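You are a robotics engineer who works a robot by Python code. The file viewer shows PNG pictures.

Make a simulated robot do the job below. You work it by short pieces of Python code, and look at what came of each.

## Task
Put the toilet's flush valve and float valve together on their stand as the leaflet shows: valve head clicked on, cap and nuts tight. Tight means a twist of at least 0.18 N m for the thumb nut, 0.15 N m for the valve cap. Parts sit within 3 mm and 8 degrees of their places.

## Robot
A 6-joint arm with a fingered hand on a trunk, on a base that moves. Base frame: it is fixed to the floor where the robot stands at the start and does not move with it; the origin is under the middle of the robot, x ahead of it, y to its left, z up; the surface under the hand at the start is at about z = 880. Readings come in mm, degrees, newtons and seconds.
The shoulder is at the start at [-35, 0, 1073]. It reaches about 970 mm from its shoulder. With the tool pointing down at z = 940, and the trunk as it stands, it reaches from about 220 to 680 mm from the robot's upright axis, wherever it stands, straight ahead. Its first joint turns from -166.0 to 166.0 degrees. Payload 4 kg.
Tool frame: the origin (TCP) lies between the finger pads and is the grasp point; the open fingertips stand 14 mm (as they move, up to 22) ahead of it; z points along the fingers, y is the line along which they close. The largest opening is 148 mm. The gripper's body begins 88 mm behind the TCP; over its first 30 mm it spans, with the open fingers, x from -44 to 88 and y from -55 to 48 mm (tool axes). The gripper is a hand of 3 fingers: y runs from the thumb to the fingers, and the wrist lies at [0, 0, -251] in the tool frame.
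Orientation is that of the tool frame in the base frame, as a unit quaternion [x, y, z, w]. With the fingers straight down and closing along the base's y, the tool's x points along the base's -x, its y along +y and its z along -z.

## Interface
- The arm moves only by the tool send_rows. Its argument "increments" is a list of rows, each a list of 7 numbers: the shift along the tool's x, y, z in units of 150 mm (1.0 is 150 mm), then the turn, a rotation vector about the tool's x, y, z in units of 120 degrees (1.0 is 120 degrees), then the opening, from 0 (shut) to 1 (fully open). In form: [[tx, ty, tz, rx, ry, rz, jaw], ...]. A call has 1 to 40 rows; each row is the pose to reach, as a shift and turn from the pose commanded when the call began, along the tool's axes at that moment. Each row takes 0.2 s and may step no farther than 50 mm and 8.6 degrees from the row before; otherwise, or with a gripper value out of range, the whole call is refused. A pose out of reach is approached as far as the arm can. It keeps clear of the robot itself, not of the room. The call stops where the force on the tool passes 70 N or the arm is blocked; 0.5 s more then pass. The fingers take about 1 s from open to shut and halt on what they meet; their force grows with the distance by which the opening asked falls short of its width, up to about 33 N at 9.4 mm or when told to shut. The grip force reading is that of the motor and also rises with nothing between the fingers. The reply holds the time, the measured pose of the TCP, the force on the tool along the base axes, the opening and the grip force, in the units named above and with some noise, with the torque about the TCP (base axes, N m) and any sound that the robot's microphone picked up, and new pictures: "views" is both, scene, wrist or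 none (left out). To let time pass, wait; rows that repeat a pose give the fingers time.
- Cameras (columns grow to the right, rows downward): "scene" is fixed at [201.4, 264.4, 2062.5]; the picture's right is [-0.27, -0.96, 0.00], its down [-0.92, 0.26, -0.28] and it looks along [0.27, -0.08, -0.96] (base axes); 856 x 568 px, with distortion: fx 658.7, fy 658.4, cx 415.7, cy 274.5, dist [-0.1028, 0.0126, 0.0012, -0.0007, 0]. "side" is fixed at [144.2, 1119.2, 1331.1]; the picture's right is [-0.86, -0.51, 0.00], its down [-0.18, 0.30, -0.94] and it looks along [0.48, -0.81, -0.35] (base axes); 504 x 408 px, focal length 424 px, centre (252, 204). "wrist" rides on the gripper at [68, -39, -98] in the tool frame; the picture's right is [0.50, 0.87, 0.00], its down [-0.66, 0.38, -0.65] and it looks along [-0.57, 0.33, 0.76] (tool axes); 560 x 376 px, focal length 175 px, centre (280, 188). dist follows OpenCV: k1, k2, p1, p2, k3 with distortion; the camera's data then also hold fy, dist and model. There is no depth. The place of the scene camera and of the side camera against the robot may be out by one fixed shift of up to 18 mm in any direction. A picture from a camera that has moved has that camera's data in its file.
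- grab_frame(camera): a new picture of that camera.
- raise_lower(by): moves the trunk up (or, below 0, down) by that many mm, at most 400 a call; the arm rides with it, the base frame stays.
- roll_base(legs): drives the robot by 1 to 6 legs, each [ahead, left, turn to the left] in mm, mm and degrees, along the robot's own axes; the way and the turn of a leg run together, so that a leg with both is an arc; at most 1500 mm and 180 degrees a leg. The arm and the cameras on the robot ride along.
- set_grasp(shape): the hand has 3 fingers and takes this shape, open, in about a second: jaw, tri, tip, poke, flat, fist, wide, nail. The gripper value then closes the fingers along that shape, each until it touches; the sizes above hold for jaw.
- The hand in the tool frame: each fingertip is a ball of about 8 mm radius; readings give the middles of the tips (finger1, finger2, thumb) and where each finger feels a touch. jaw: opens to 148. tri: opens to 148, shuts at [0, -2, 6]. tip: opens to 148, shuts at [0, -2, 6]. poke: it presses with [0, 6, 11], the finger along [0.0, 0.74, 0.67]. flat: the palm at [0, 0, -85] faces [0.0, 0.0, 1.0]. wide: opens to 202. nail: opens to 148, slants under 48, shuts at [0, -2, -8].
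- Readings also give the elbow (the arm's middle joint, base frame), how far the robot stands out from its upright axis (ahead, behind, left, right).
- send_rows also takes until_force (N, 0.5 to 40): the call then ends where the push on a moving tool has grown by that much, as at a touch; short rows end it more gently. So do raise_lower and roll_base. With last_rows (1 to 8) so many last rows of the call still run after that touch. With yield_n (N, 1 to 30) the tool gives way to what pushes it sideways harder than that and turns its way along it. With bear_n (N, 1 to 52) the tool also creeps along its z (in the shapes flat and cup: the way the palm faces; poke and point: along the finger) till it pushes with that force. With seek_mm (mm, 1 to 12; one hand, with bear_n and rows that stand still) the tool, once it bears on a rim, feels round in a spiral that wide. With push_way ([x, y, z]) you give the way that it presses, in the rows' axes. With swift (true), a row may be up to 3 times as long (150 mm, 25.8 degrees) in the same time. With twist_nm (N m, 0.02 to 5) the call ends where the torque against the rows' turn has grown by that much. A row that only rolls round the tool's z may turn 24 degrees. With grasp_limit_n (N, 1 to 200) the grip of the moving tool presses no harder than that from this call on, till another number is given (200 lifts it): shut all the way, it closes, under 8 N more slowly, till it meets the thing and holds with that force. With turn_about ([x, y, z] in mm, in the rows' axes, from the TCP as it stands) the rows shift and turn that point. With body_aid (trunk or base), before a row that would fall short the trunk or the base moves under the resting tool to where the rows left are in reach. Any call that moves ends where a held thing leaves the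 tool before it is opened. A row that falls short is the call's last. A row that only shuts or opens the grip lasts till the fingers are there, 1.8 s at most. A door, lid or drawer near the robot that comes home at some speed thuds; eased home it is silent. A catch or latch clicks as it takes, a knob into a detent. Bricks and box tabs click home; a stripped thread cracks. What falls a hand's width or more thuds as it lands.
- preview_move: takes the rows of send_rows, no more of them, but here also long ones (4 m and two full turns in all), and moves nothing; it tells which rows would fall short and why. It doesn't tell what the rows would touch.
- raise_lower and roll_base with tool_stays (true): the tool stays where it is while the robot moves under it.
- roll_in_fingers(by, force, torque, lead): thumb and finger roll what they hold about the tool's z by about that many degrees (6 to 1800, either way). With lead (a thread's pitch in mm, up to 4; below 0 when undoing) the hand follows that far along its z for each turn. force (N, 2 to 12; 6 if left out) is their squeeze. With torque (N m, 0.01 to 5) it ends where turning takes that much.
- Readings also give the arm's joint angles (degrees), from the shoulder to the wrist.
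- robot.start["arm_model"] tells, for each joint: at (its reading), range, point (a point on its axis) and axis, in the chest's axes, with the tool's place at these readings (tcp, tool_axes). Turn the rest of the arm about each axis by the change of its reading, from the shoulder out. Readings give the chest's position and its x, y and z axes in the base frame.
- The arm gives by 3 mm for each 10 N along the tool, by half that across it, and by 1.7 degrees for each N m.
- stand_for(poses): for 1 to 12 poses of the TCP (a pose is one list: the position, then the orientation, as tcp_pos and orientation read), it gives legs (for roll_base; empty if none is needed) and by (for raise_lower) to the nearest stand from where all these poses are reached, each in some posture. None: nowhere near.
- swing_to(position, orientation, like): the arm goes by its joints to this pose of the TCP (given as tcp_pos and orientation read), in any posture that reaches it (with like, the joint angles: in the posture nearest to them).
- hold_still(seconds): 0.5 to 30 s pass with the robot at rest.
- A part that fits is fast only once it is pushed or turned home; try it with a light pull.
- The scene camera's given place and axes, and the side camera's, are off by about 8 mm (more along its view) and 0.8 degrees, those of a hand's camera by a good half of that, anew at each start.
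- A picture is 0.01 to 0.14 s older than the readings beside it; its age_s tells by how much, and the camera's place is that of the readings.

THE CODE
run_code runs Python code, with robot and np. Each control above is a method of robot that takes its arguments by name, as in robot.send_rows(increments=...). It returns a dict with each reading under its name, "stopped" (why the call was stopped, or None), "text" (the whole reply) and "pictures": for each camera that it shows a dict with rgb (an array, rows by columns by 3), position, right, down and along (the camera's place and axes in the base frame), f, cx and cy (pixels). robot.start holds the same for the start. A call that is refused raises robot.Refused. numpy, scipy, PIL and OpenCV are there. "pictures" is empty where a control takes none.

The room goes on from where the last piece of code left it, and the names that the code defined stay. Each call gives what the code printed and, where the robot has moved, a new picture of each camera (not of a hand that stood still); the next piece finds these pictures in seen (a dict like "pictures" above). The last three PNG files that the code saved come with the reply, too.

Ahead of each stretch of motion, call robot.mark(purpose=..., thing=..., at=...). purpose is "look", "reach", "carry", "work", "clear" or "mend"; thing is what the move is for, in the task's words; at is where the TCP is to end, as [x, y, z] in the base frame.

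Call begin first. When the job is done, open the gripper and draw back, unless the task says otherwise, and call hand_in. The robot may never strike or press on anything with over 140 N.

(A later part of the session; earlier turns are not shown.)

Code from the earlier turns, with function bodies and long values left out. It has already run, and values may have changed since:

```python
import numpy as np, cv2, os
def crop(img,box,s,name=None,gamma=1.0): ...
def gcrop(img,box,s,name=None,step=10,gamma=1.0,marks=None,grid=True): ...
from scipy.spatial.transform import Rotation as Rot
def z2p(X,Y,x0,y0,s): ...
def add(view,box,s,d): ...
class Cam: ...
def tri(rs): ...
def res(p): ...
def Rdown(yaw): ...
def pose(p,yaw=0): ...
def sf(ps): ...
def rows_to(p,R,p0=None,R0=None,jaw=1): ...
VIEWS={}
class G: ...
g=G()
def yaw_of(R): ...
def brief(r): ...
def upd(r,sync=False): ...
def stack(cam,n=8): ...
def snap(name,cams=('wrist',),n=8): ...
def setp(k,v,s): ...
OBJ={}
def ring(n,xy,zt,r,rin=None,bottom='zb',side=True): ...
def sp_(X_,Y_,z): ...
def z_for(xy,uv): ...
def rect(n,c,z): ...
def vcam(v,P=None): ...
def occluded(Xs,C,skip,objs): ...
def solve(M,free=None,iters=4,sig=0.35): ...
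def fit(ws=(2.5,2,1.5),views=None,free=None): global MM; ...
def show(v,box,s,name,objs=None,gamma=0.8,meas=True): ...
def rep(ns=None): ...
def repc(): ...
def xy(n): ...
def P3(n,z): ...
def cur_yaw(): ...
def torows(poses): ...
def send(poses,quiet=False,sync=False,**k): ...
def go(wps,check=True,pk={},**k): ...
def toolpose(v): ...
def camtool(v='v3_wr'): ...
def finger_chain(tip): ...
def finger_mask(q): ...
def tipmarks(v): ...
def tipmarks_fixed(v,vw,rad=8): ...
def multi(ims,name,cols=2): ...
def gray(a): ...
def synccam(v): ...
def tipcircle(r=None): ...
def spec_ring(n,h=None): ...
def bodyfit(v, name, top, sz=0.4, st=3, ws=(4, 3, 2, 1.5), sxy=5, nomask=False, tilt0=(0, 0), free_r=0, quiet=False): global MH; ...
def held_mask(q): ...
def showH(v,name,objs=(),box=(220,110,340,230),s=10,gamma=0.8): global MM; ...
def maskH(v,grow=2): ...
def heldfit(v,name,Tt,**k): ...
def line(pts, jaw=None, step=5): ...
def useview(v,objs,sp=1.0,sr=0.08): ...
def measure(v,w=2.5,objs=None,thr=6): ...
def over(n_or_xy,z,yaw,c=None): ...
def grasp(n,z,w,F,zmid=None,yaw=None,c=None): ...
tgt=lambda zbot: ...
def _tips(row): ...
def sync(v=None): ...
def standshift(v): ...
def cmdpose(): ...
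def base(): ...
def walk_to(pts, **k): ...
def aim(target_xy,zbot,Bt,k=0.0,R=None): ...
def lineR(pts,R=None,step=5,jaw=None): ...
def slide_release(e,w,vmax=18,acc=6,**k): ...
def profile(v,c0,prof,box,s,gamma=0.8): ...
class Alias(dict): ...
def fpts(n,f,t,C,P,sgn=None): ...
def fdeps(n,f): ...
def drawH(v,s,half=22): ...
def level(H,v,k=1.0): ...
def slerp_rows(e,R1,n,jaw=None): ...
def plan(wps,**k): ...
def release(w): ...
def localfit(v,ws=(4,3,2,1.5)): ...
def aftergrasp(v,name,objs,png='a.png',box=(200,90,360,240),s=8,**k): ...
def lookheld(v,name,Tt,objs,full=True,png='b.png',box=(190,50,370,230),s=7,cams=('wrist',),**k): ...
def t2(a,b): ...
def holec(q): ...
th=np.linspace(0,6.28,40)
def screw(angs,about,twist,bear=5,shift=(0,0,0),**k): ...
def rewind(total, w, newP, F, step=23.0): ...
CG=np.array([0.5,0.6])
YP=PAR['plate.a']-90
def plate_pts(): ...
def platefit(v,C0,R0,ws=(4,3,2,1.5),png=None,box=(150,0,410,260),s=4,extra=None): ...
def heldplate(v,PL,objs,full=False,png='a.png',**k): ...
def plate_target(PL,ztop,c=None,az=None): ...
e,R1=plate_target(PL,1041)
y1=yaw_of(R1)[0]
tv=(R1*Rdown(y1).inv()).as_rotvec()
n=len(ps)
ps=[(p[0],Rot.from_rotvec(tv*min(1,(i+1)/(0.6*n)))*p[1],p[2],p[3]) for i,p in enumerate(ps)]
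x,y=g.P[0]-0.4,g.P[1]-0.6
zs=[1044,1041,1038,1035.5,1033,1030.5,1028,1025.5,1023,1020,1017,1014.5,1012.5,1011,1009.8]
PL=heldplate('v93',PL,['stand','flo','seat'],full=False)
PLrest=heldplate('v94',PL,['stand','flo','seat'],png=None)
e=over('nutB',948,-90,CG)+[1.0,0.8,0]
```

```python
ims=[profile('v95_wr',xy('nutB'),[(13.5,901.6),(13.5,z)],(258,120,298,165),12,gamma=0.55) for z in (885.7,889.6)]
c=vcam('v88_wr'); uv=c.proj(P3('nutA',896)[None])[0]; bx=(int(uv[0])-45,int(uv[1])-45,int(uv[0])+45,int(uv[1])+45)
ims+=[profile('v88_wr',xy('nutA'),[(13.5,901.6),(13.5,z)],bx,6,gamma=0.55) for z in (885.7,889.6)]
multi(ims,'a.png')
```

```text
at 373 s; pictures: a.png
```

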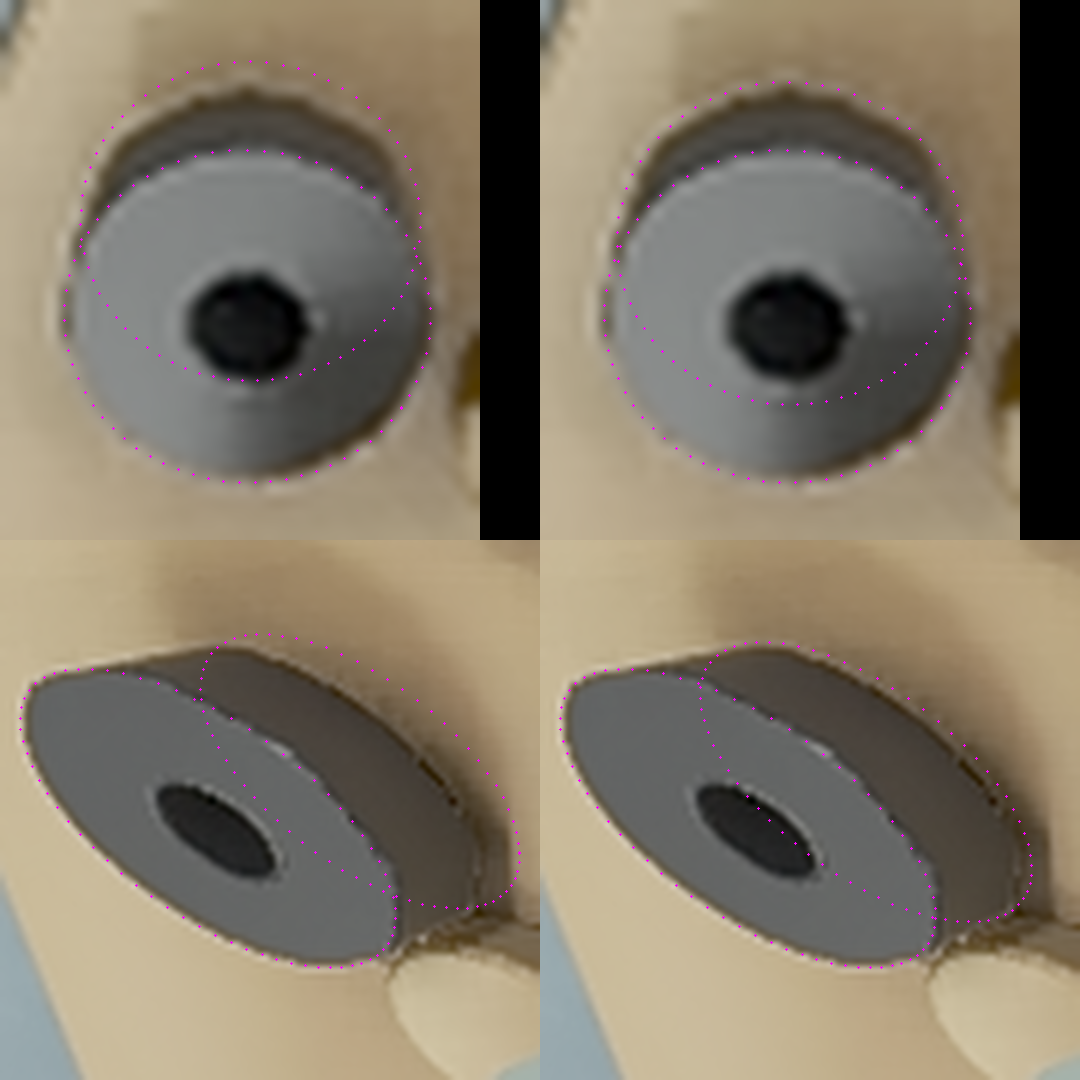

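```python
for n in('nutA','nutB'): spec_ring(n,10.6)
e=over('nutB',907.2,-90,CG)+[0.9,0.5,0]
ps=plan([(np.r_[e[:2],928],-90,40,15),(e,-90,36)],vmax=18,acc=6); ps+=[(e,ps[-1][1],0,-90)]
r=send(ps,grasp_limit_n=10)
H=aftergrasp('v96','nutB',['nutA','RB'],box=(220,110,340,230),s=9)
```

```text
t=375.2 p=[370.7, 148.1, 907.7] ypr=[-89.84, 0.0, -0.0] F=[0.1, -0.3, 0.3] T=[0.01, -0.02, 0.02] w=23.4 gf=10.1 stop=None
   tips [[16.1, 8.8, 5.4], [-17.2, 10.1, 4.6], [-0.4, -16.3, 4.6]] j [-16.5, 21.0, 0.0, 131.3, -4.8, 21.9, 17.9] {'touch': [[11.0, 7.3, 4.1], [-13.0, 6.9, 5.1], [-1.4, -11.5, 5.4]], "joints allow a turn about the tool's z of": [150.0, -190.0], 'stops so far': 1}
fit 3 (78, np.float64(0.17160007918617387)); fit 2 (77, np.float64(0.15882489402649522)); fit 1.5 (77, np.float64(0.1582257166299878)); 
nutB (67, np.float64(0.1849443267887947)) top [371.81 147.05 901.99] bottom [371.85 146.89 891.39] tilt [-0.2  0.9] sd [np.float64(0.13), np.float64(0.21), np.float64(0.33), np.float64(1.05), np.float64(0.86)] tool T,B [-0.25  2.11  6.26] [-0.4   2.13 16.86] {}
cmd [370.91 149.57 907.04] [-9.e+01 -0.e+00 -1.e-02] actual-cmd [-1.22 -2.27  1.21] [ 0.24 -0.08 -0.04]
[[15.9, 9.0, 4.9], [-17.0, 9.8, 5.0], [-0.1, -17.0, 5.1]]
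at 375 s; pictures: scene, wrist, side, a.png
```

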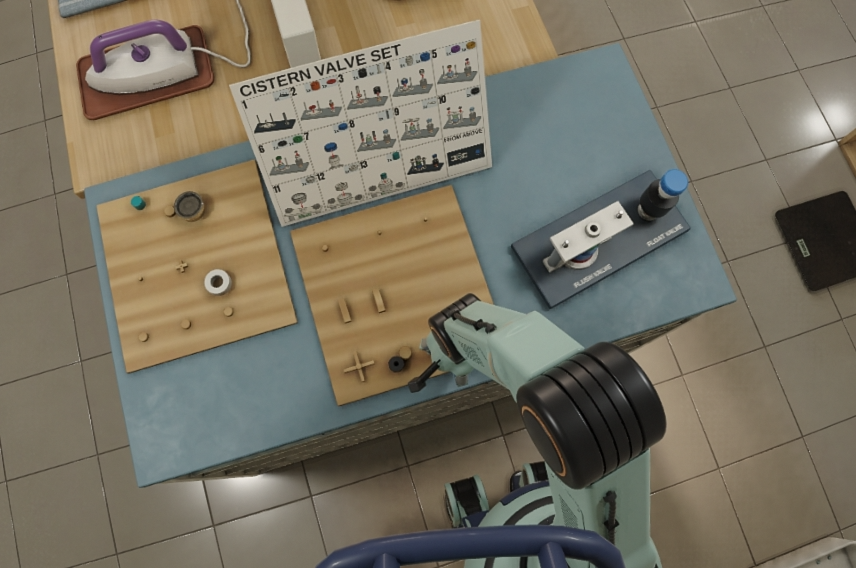

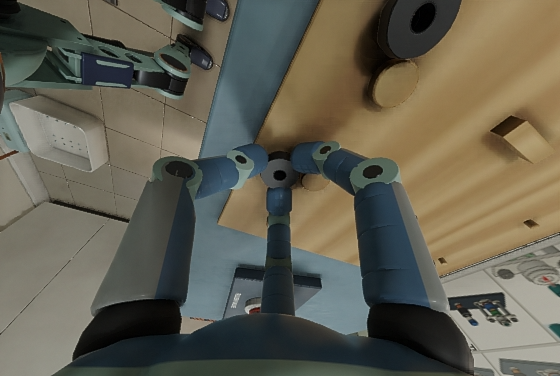

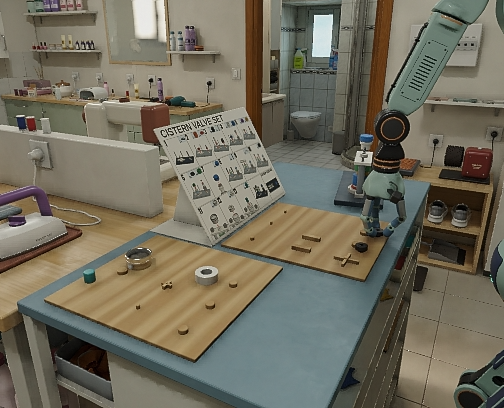

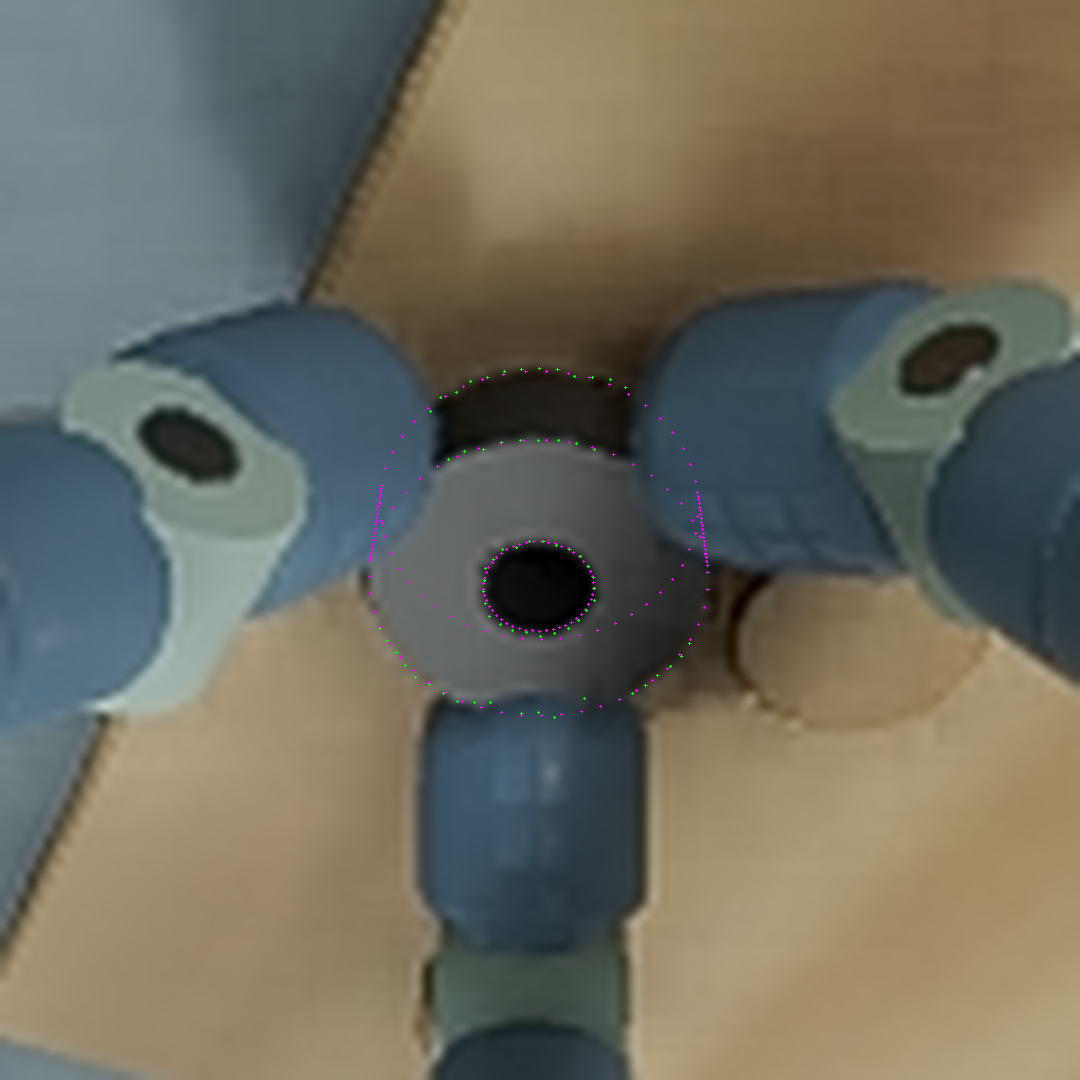

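```python
Tt,Bt=H['Tt'].copy(),H['Bt'].copy()
e=aim(xy('rodR'),1024+14,Bt,0,Rdown(40))+[1.0,1.0,0]
robot.mark(purpose='carry',thing='thumb nut',at=[float(e[0]),float(e[1]),1035.0])
r=go([((370.9,149.6,955),-90,0,25),((430,10,1072),-35,0,50),(np.r_[e[0]-3,e[1]+6,1076],38,0,14),(e,40,0)],pk=dict(vmax=34,acc=7))
snap('v97',('side','scene'))
OBJ['rodRt']=dict(F=[],solid=[])
H=lookheld('v97','nutB',Tt,['stand','flo','tb'],full=False,box=(220,90,340,210),s=9)
c=vcam('v97_wr'); PLv=platefit('v97_wr',np.r_[501.0,-128.5,1007.3],PLrest['R'],png='a.png',box=(200,60,420,260),s=5,extra=[c.proj(np.c_[xy('rodR')[0]+3.9*np.cos(th),xy('rodR')[1]+3.9*np.sin(th),np.full(len(th),z)]) for z in (1007.3,1023)])
gcrop(VIEWS['v97_si']['rgb'],(340,105,400,165),14,'c.png',gamma=0.7,grid=False)
```

```text
t=381.2 p=[516.3, -182.8, 1053.3] ypr=[39.88, 0.19, 0.18] F=[-0.8, -0.3, 0.4] T=[-0.03, -0.05, 0.0] w=23.1 gf=9.9 stop=None
   tips [[15.2, 9.4, 5.3], [-17.2, 10.1, 4.6], [-0.4, -16.3, 4.6]] j [24.1, 28.1, 0.0, 85.3, 3.0, 61.2, -158.0] {'touch': [[9.9, 7.9, 5.3], [-12.7, 9.0, 5.7], [-0.7, -11.9, 5.3]], "joints allow a turn about the tool's z of": [330.0, -10.0], 'stops so far': 1}
fit 4 (129, np.float64(0.23644945721835472)); fit 3 (126, np.float64(0.21223102489035262)); fit 2 (125, np.float64(0.21509512535265207)); fit 1.5 (124, np.float64(0.21582619732696537)); 
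cmd [ 516.78 -182.57 1054.84] [4.e+01 1.e-02 2.e-02] actual-cmd [ 0.66  0.14 -0.56] [-0.17  0.07  0.22]
nutB (70, np.float64(0.1404479047452034)) top [ 516.34 -180.26 1048.04] bottom [ 516.21 -180.34 1037.44] tilt [0.7 0.4] sd [np.float64(0.11), np.float64(0.2), np.float64(0.3), np.float64(1.0), np.float64(0.67)] tool T,B [-0.54  2.35  6.25] [-0.37  2.33 16.85] {}
plate 128 0.2 C [ 500.64 -128.8  1007.62] az 104.16 tilt [-0.02  0.13] hL [ 487.14  -75.28 1007.5 ] hR [ 514.15 -182.33 1007.74] in tool [-21.37  51.75  46.9 ]
at 381 s; pictures: scene, wrist, side, b.png, a.png, c.png
```

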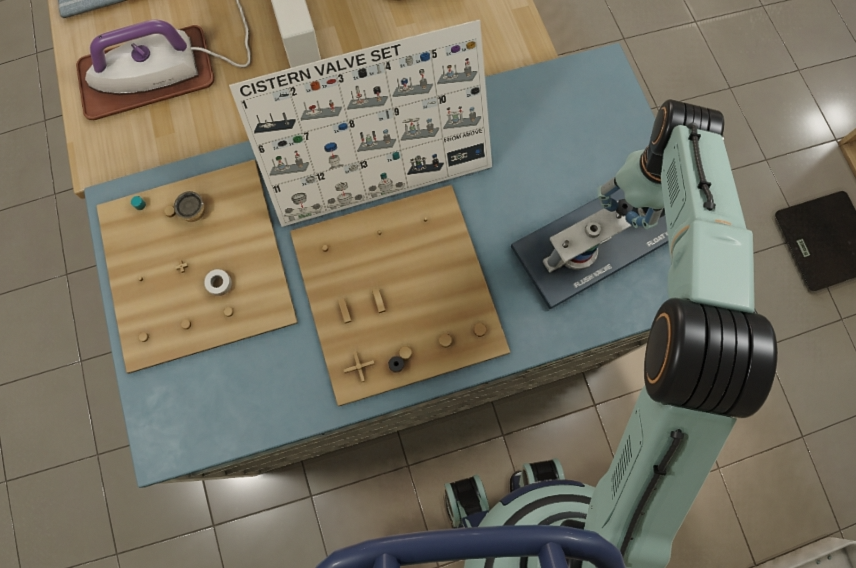

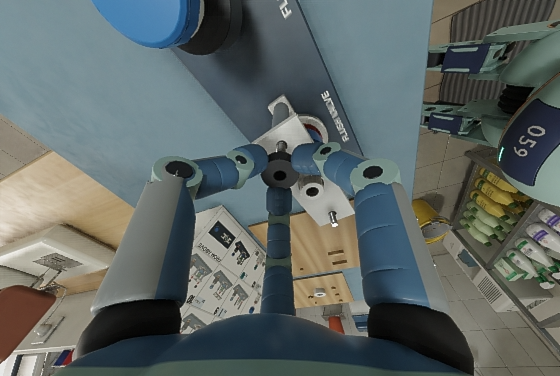

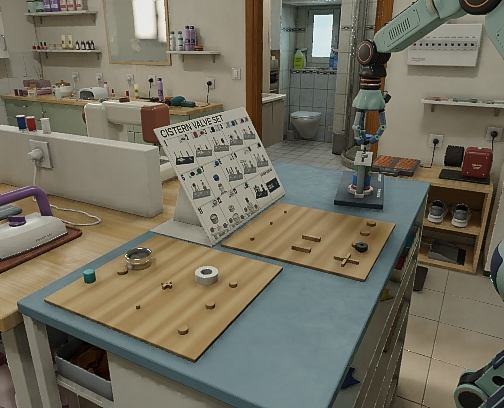

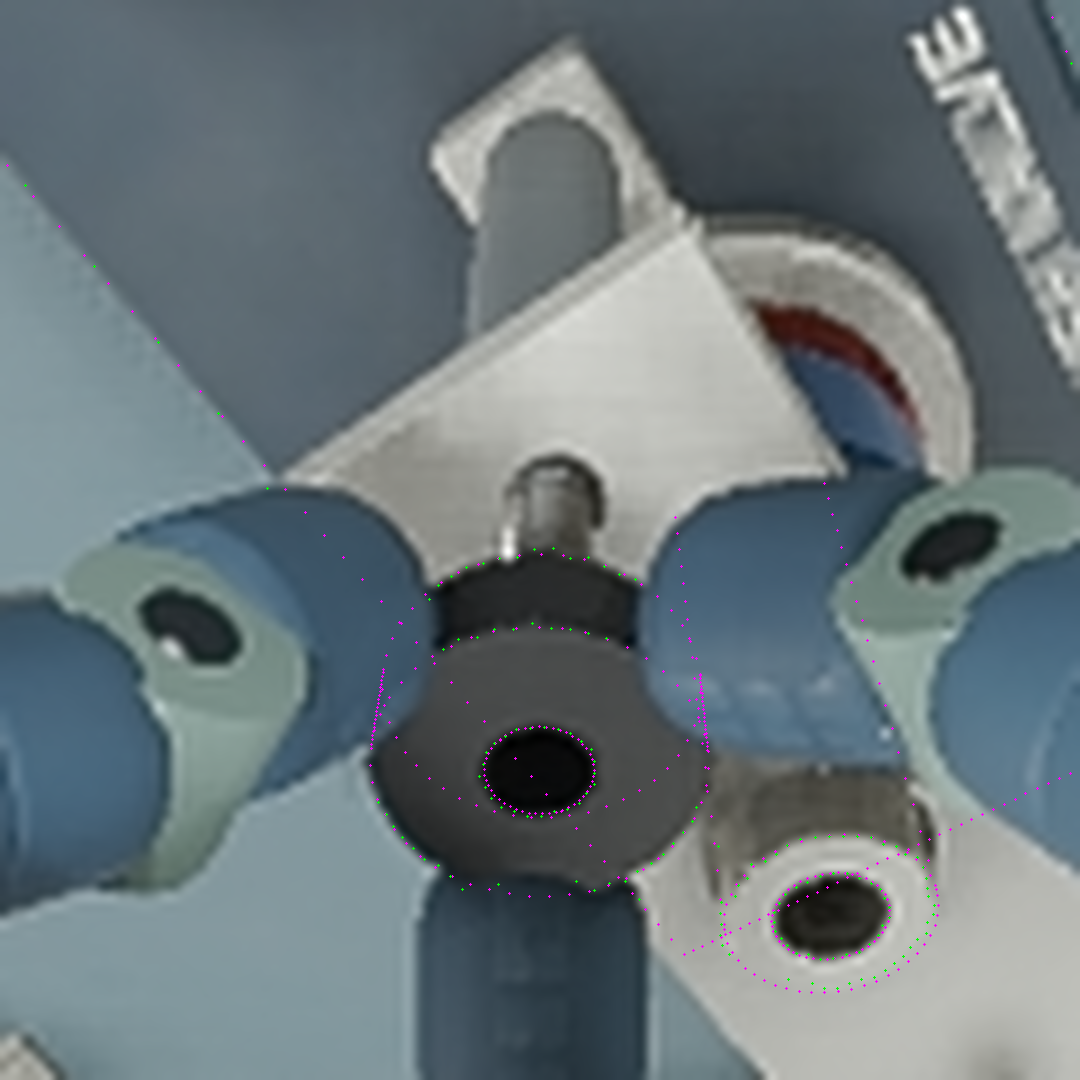

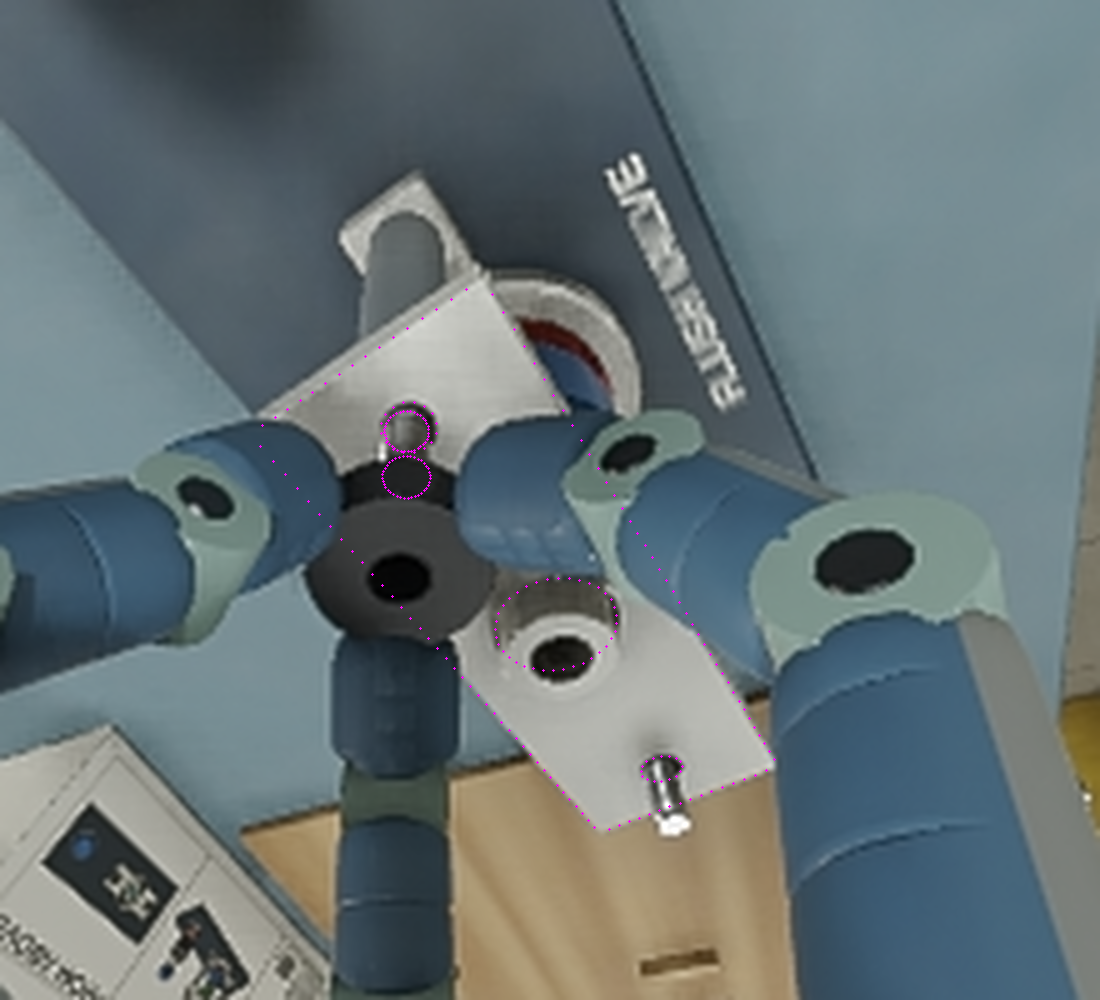

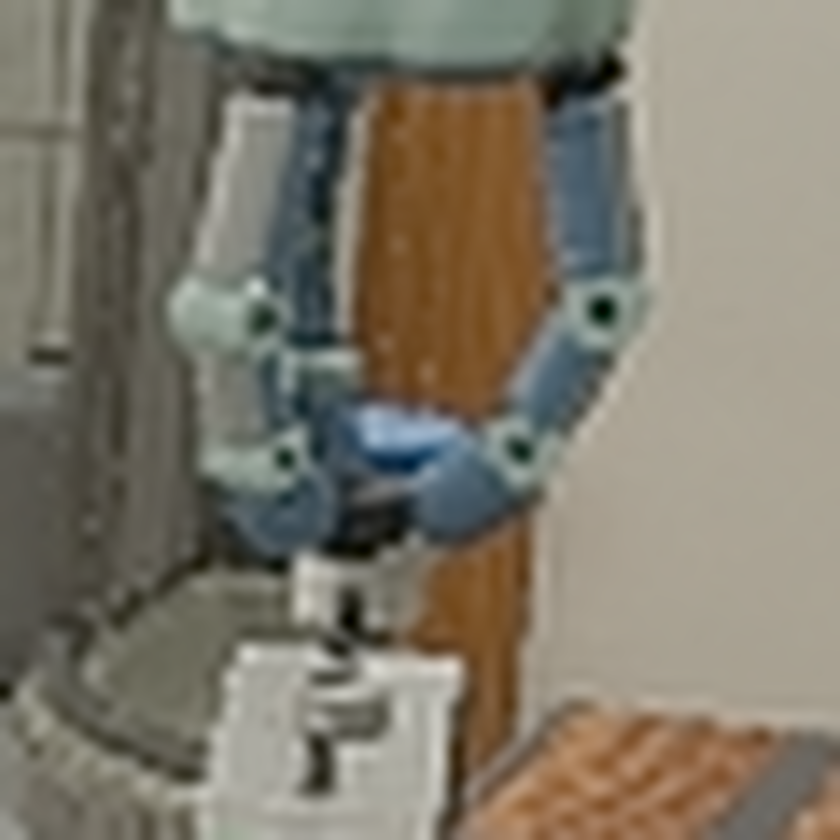

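```python
Tt,Bt=H['Tt'].copy(),H['Bt'].copy()
x,y=g.P[0]-1.35,g.P[1]-1.3
r=send([((x,y,z),Rdown(40),0,40) for z in (1053,1050,1047,1044.5,1042.5,1041,1039.5,1038,1036.5,1035,1033.5,1032,1030.5,1029)],until_force=3)
def looknut(v,name,Tt,rod):
    snap(v); v+='_wr'; useview(v,['stand','flo','tb']); heldfit(v,name,Tt,quiet=True); maskH(v); m0=VIEWS[v]['polys']
    P_=platefit(v,np.r_[500.7,-128.8,1007.5],PLrest['R']); VIEWS[v]['polys']+=m0; VIEWS[v].pop('mask',None)
    useview(v,['stand','flo']); localfit(v); sync(v); P_=platefit(v,np.r_[500.7,-128.8,1007.5],PLrest['R']); VIEWS[v]['polys']+=m0
    H=heldfit(v,name,Tt); h=P_['hR'] if rod=='rodR' else P_['hL']
    print('nut bottom - hole',np.round(H['B']-h,2)); showH(v,'b.png',box=(220,100,340,220),s=9); return H
H=looknut('v98','nutB',Tt,'rodR')
```

```text
t=384.5 p=[516.0, -183.6, 1032.6] ypr=[39.88, 0.19, 0.18] F=[1.0, -1.0, 2.0] T=[-0.06, -0.03, 0.01] w=24.4 gf=10.1 stop=stopped in row 14: the force on the tool changed by as much as was asked; the commanded pose now lies on the row's line, as far along as the tool got
   tips [[16.3, 9.2, 5.3], [-17.2, 10.1, 4.6], [0.1, -17.5, 4.0]] j [24.2, 29.3, 0.0, 86.9, 3.0, 58.4, -158.1] {'touch': [[9.6, 7.4, 5.2], [-13.0, 6.9, 5.4], [-1.0, -11.5, 5.0]], "joints allow a turn about the tool's z of": [330.0, -10.0], 'stops so far': 1, 'stopped in row 14': "the force on the tool changed by as much as was asked; the commanded pose now lies on the row's line, as far along as the tool got"}
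plate 111 0.158 C [ 501.11 -126.41 1005.68] az 104.74 tilt [ 0.22 -0.63] hL [ 487.07  -73.03 1006.32] hR [ 515.15 -179.79 1005.04] in tool [-23.93  51.95  27.86]
fit 4 (46, np.float64(0.1919369522538124)); fit 3 (47, np.float64(0.12644284169604222)); fit 2 (47, np.float64(0.12539647519041283)); fit 1.5 (44, np.float64(0.12725383234576976)); 
cmd [ 515.56 -183.83 1033.25] [40. -0. -0.] actual-cmd [0.44 0.81 0.54] [-0.18  0.1   0.15]
plate 111 0.163 C [ 501.06 -127.77 1006.16] az 104.72 tilt [ 0.21 -0.58] hL [ 487.03  -74.38 1006.75] hR [ 515.09 -181.15 1005.57] in tool [-23.9   51.92  27.79]
nutB (73, np.float64(0.21252654914482488)) top [ 515.14 -181.34 1027.87] bottom [ 515.   -181.32 1017.27] tilt [ 0.7 -0.1] sd [np.float64(0.11), np.float64(0.19), np.float64(0.3), np.float64(1.05), np.float64(0.72)] tool T,B [-0.42  1.82  5.93] [-0.32  1.89 16.53] {}
nut bottom - hole [-0.08 -0.17 11.69]
at 384 s; pictures: scene, wrist, side, b.png
```

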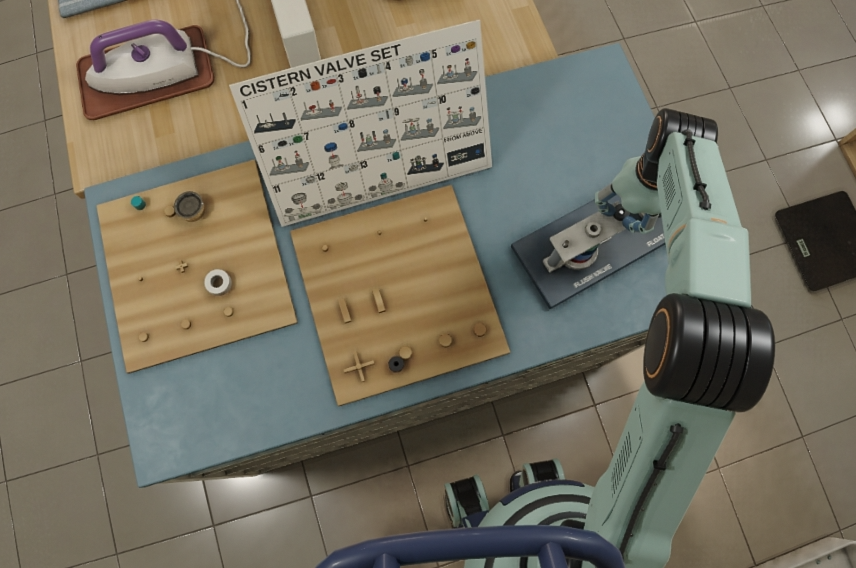

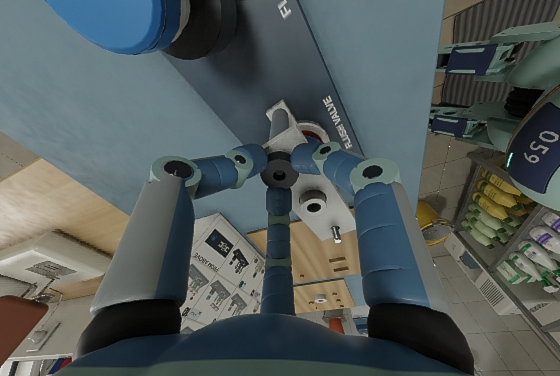

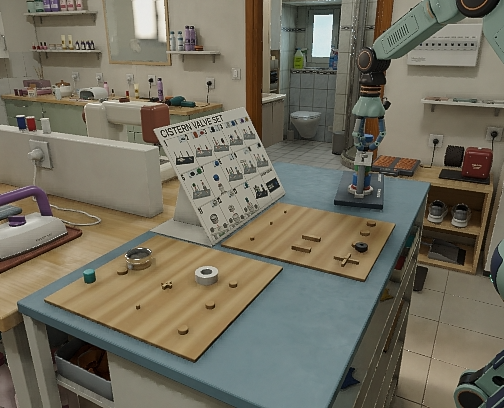

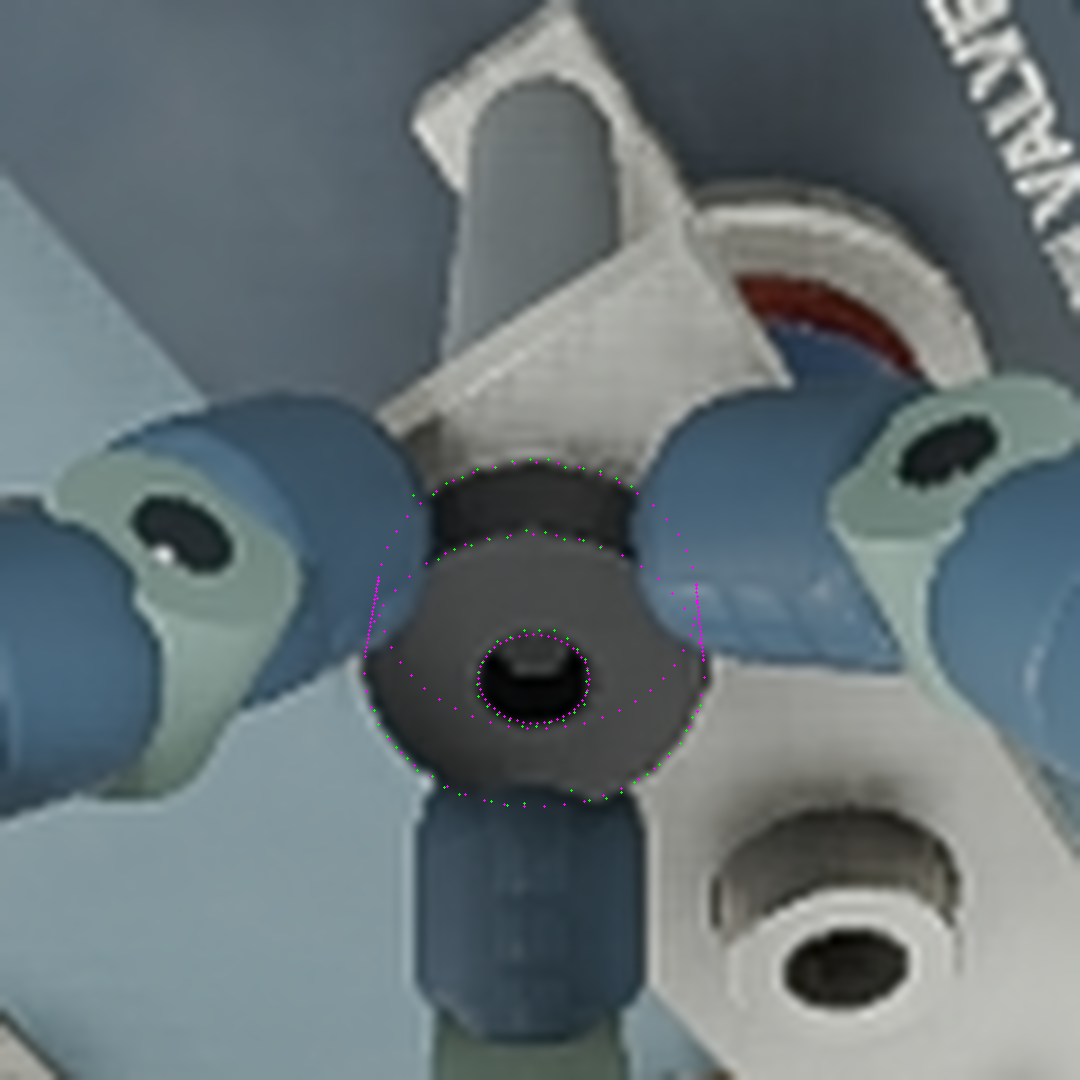

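```python
Tt=H['Tt'].copy()
robot.mark(purpose='work',thing='thumb nut',at=[515.0,-182.0,1025.0])
angs=np.cumsum([3,6]+[8.5]*36+[6,3])
r=screw(angs,(-0.4,1.7),0.12,bear=3)
H=looknut('v99','nutB',Tt,'rodR')
```

```text
t=392.9 p=[517.4, -183.3, 1033.0] ypr=[75.71, 0.05, 0.25] F=[0.8, -0.9, 2.2] T=[0.0, -0.03, -0.01] w=23.9 gf=9.8 stop=None
   tips [[16.3, 9.2, 5.3], [-17.2, 10.1, 4.6], [0.3, -17.6, 3.8]] j [24.1, 29.4, 0.0, 86.9, 3.1, 58.2, 165.9] {'touch': [[10.5, 8.2, 4.9], [-12.9, 6.8, 4.8], [-0.9, -11.3, 5.5]], "joints allow a turn about the tool's z of": [0.0, -330.0], 'stops so far': 1}
plate 116 0.186 C [ 501.46 -128.4  1006.78] az 103.98 tilt [ 0.01 -0.02] hL [ 488.12  -74.84 1006.79] hR [ 514.8  -181.97 1006.76] in tool [-48.23  29.    25.18]
fit 4 (37, np.float64(0.1804578854189527)); fit 3 (36, np.float64(0.15766582858663092)); fit 2 (37, np.float64(0.1552503703558507)); fit 1.5 (37, np.float64(0.15380661277257307)); 
cmd [ 516.84 -183.19 1031.18] [ 7.6e+01 -1.0e-02 -1.0e-02] actual-cmd [-0.1   0.85  0.7 ] [-0.3   0.05  0.21]
plate 116 0.186 C [ 500.54 -128.34 1006.9 ] az 104.04 tilt [0.08 0.03] hL [ 487.16  -74.79 1006.89] hR [ 513.93 -181.89 1006.91] in tool [-48.24  28.99  25.18]
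nutB (73, np.float64(0.20872531398591582)) top [ 514.88 -181.27 1026.24] bottom [ 514.87 -181.26 1015.64] tilt [ 0.1 -0. ] sd [np.float64(0.12), np.float64(0.2), np.float64(0.3), np.float64(1.15), np.float64(0.74)] tool T,B [-0.56  2.06  5.64] [-0.52  2.06 16.24] {}
nut bottom - hole [0.94 0.63 8.73]
at 393 s; pictures: scene, wrist, side, b.png
```

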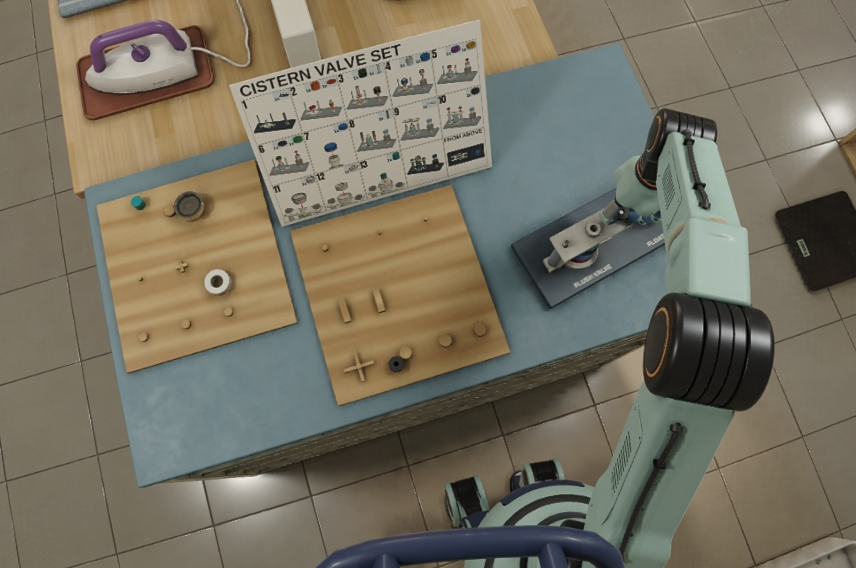

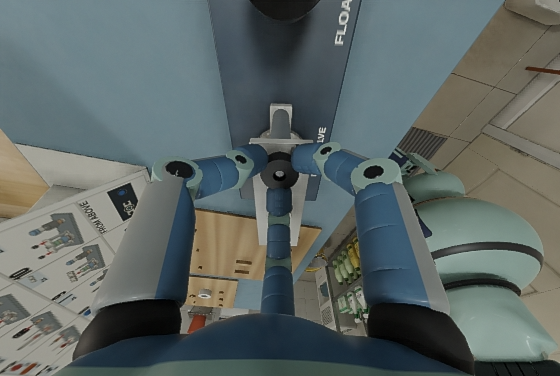

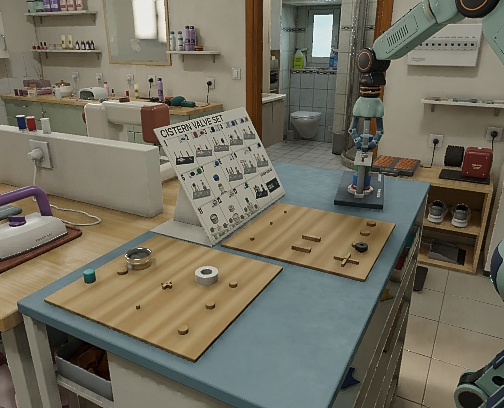

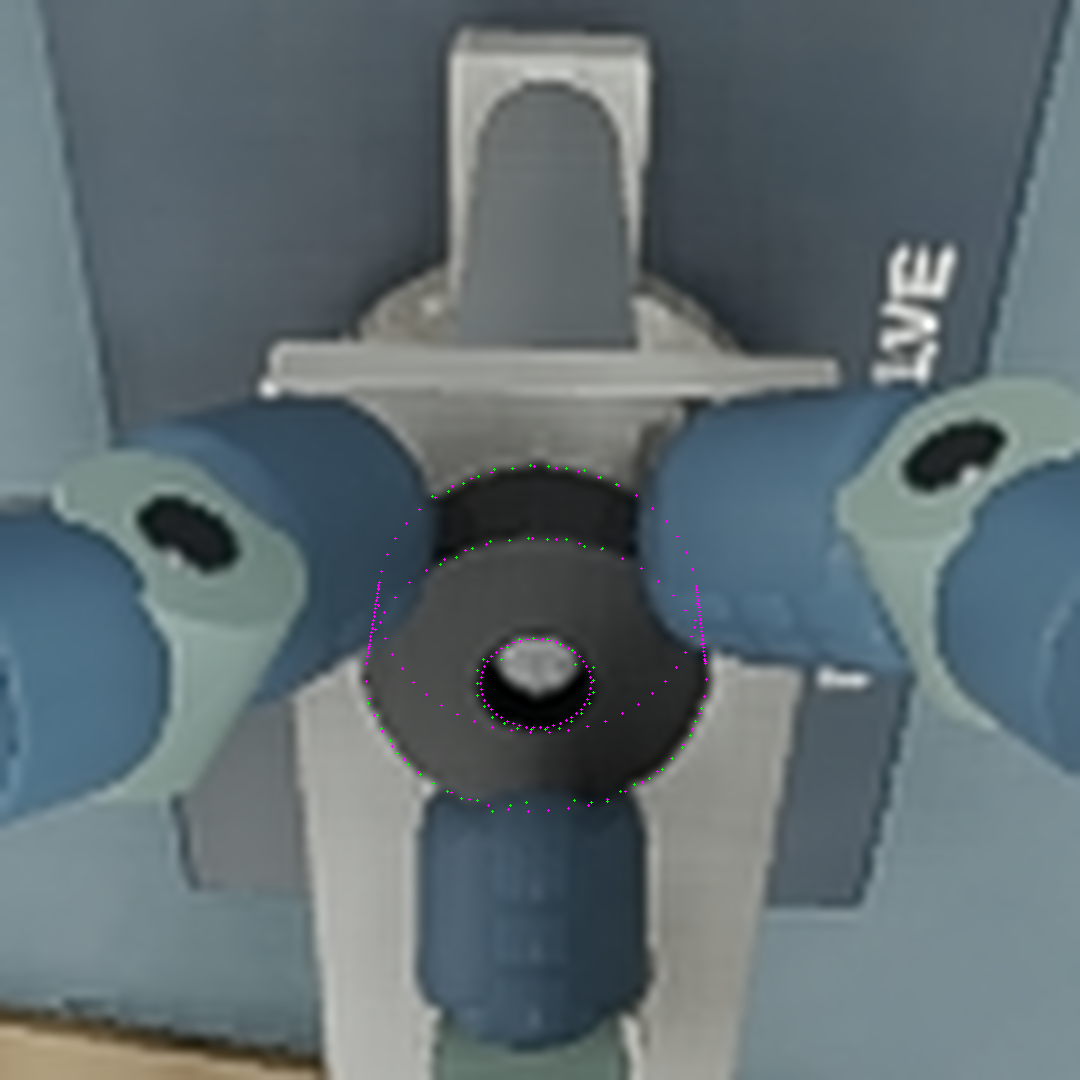

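```python
for w in (23,31,35):
    rho=w/2+8; print(w,np.round(finger_chain([0,-rho,6]),1).tolist())
v='v95_wr'; c=camtool(); mk=[]
for tip in VIEWS[v]['r']['fingertips']:
    mk+= [c.proj(np.array(p)[None]) for p in finger_chain(tip)[:3]]
gcrop(VIEWS[v]['rgb'],(130,110,430,300),4,'a.png',gamma=0.8,grid=False,marks=mk)
```

```text
23 [[0.0, -19.5, 6.0], [0.0, -36.1, -2.8], [0.0, -52.0, -33.2], [0.0, -36.0, -88.0]]
31 [[0.0, -23.5, 6.0], [0.0, -39.3, -3.7], [0.0, -53.3, -34.3], [0.0, -36.0, -88.0]]
35 [[0.0, -25.5, 6.0], [0.0, -40.9, -4.2], [0.0, -54.0, -34.8], [0.0, -36.0, -88.0]]
at 393 s; pictures: a.png
```

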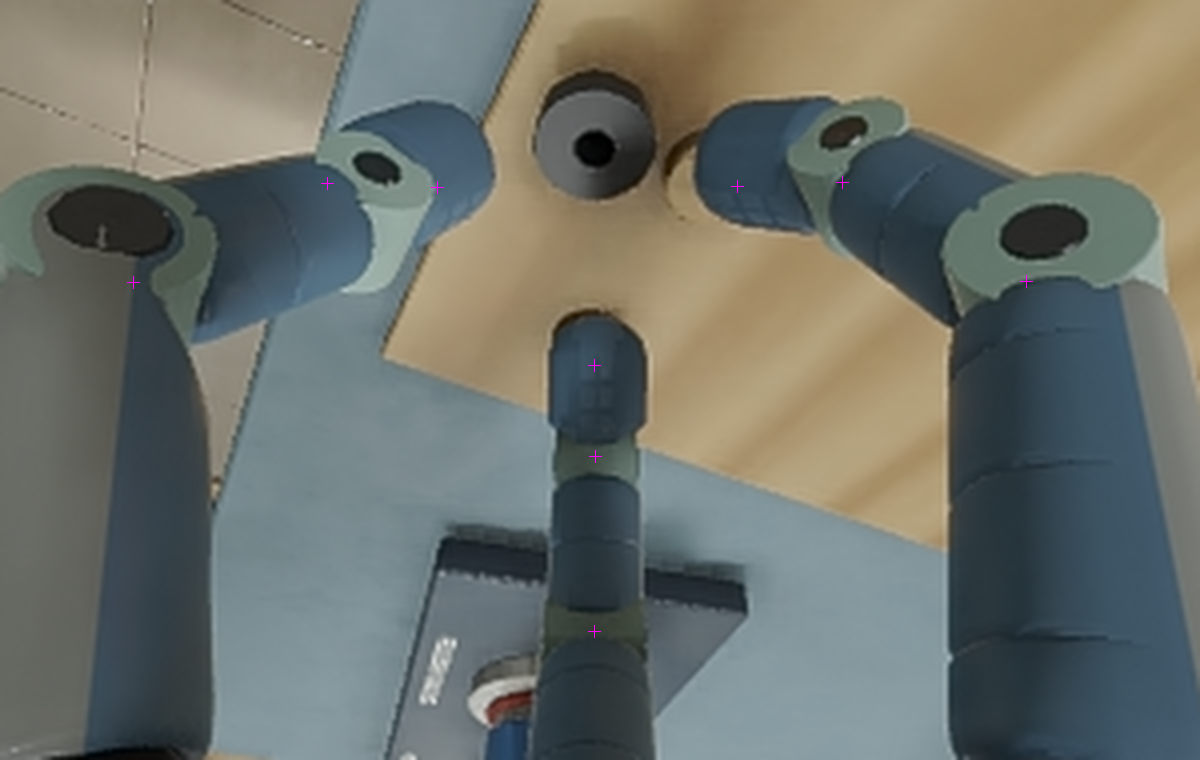

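```python
def turn(total,twist,bear=2,step=22.0):
    inc=[5,11,17]; tail=[16,9,3]; rest=total-sum(inc)-sum(tail); n=int(np.ceil(rest/step)); inc+=[rest/n]*n+tail
    rows=[[0,0,0,0,0,float(a)/120,0] for a in np.cumsum(inc)]
    r=robot.send_rows(increments=rows,views='none',twist_nm=twist,bear_n=bear); upd(r,True); brief(r); sync(); return r
AX=np.array([515.1,-182.0]); ztop=H['T'][2]; vi=100
for k in range(2):
    r=rewind(324,32,np.r_[AX,ztop+5.5],10)
    r=turn(324,0.12)
    H=looknut(f'v{vi}','nutB',np.array([0,0,5.3]),'rodR'); vi+=1; ztop=H['T'][2]
    if r['stopped']: break
```

```text
t=398.5 p=[514.3, -181.9, 1031.8] ypr=[39.88, 0.19, 0.18] F=[-0.2, -0.3, 0.4] T=[0.01, -0.03, -0.02] w=22.6 gf=7.5 stop=None
   tips [[15.2, 9.4, 6.1], [-17.7, 9.6, 6.4], [-0.6, -20.7, 6.5]] j [24.1, 29.3, 0.0, 87.2, 3.1, 58.3, -158.1] {'touch': [[9.6, 6.6, 5.6], [-11.3, 7.9, 6.2], [-1.3, -13.7, 5.5]], "joints allow a turn about the tool's z of": [330.0, -10.0], 'stops so far': 1}
t=402.4 p=[515.7, -183.7, 1029.8] ypr=[76.03, -0.25, 0.05] F=[0.3, -0.4, -0.3] T=[0.0, 0.0, 0.02] w=22.6 gf=8.4 stop=None
   tips [[15.2, 9.2, 6.3], [-17.7, 9.6, 6.4], [0.5, -19.7, 5.6]] j [24.1, 29.3, 0.0, 87.5, 3.1, 57.5, 165.6] {'touch': [[10.1, 7.1, 6.0], [-12.0, 8.5, 6.1], [-1.9, -14.4, 6.4]], "joints allow a turn about the tool's z of": [0.0, -330.0], 'stops so far': 1}
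plate 125 0.223 C [ 501.34 -130.49 1007.36] az 104.02 tilt [-0.06 -1.08] hL [ 487.97  -76.95 1008.36] hR [ 514.71 -184.04 1006.37] in tool [-45.41  26.21  23.63]
fit 4 (42, np.float64(0.22334328199532227)); fit 3 (37, np.float64(0.15143447199430293)); fit 2 (36, np.float64(0.15090545522204843)); fit 1.5 (37, np.float64(0.16759671384287786)); 
cmd [ 515.44 -182.42 1029.28] [ 7.6e+01 -0.0e+00 -1.0e-02] actual-cmd [0.19 0.61 0.92] [-0.05 -0.22  0.1 ]
plate 107 0.192 C [ 500.57 -128.26 1006.96] az 103.98 tilt [0.37 0.17] hL [ 487.23  -74.7  1006.89] hR [ 513.91 -181.82 1007.03] in tool [-48.24  27.68  23.27]
nutB (79, np.float64(0.18625583956176234)) top [ 514.8  -181.11 1025.26] bottom [ 514.77 -181.16 1014.66] tilt [0.1 0.3] sd [np.float64(0.11), np.float64(0.2), np.float64(0.3), np.float64(1.09), np.float64(0.76)] tool T,B [-0.47  0.99  4.94] [-0.39  1.04 15.54] {}
nut bottom - hole [0.87 0.66 7.63]
t=408.1 p=[515.6, -181.6, 1030.2] ypr=[40.24, 0.0, -0.0] F=[1.7, -0.6, 0.1] T=[-0.02, 0.0, 0.0] w=22.6 gf=10.0 stop=None
   tips [[16.7, 8.6, 5.1], [-16.4, 8.8, 6.2], [0.3, -19.6, 5.9]] j [23.9, 29.2, 0.0, 87.5, 3.0, 57.9, -158.3] {'touch': [[10.7, 6.6, 6.0], [-11.2, 8.2, 6.1], [0.6, -15.3, 5.3]], "joints allow a turn about the tool's z of": [330.0, -10.0], 'stops so far': 1}
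t=412.2 p=[515.3, -181.1, 1027.9] ypr=[76.03, -0.32, -0.04] F=[0.7, -1.0, 2.2] T=[-0.03, -0.01, 0.05] w=23.5 gf=10.1 stop=None
   tips [[16.0, 8.8, 5.4], [-16.4, 8.8, 6.2], [0.3, -19.6, 5.9]] j [23.9, 29.2, 0.0, 87.9, 3.0, 57.2, 165.8] {'touch': [[11.3, 5.3, 5.2], [-11.0, 7.8, 6.3], [2.8, -14.3, 6.1]], "joints allow a turn about the tool's z of": [0.0, -330.0], 'stops so far': 1}
plate 109 0.159 C [ 501.3  -128.39 1007.48] az 104.13 tilt [ 0.32 -0.14] hL [ 487.82  -74.86 1007.69] hR [ 514.78 -181.91 1007.27] in tool [-47.05  26.82  21.91]
fit 4 (40, np.float64(0.18876318532362674)); fit 3 (39, np.float64(0.17555970279228825)); fit 2 (38, np.float64(0.17889276140627317)); fit 1.5 (38, np.float64(0.17867743842484718)); 
cmd [ 515.   -181.16 1028.13] [ 7.6e+01 -2.0e-02 -1.0e-02] actual-cmd [0.09 0.94 0.79] [ 0.12 -0.12 -0.04]
plate 109 0.159 C [ 500.41 -128.14 1006.96] az 104.16 tilt [ 0.36 -0.09] hL [ 486.91  -74.62 1007.12] hR [ 513.91 -181.66 1006.79] in tool [-47.04  26.81  21.88]
nutB (80, np.float64(0.3480378700252269)) top [ 514.85 -181.17 1024.14] bottom [ 514.64 -181.31 1013.54] tilt [1.1 0.7] sd [np.float64(0.12), np.float64(0.21), np.float64(0.3), np.float64(1.18), np.float64(0.91)] tool T,B [0.98 0.03 4.78] [ 1.16  0.22 15.37] {}
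nut bottom - hole [0.72 0.35 6.75]
at 412 s; pictures: scene, wrist, side, b.png
```

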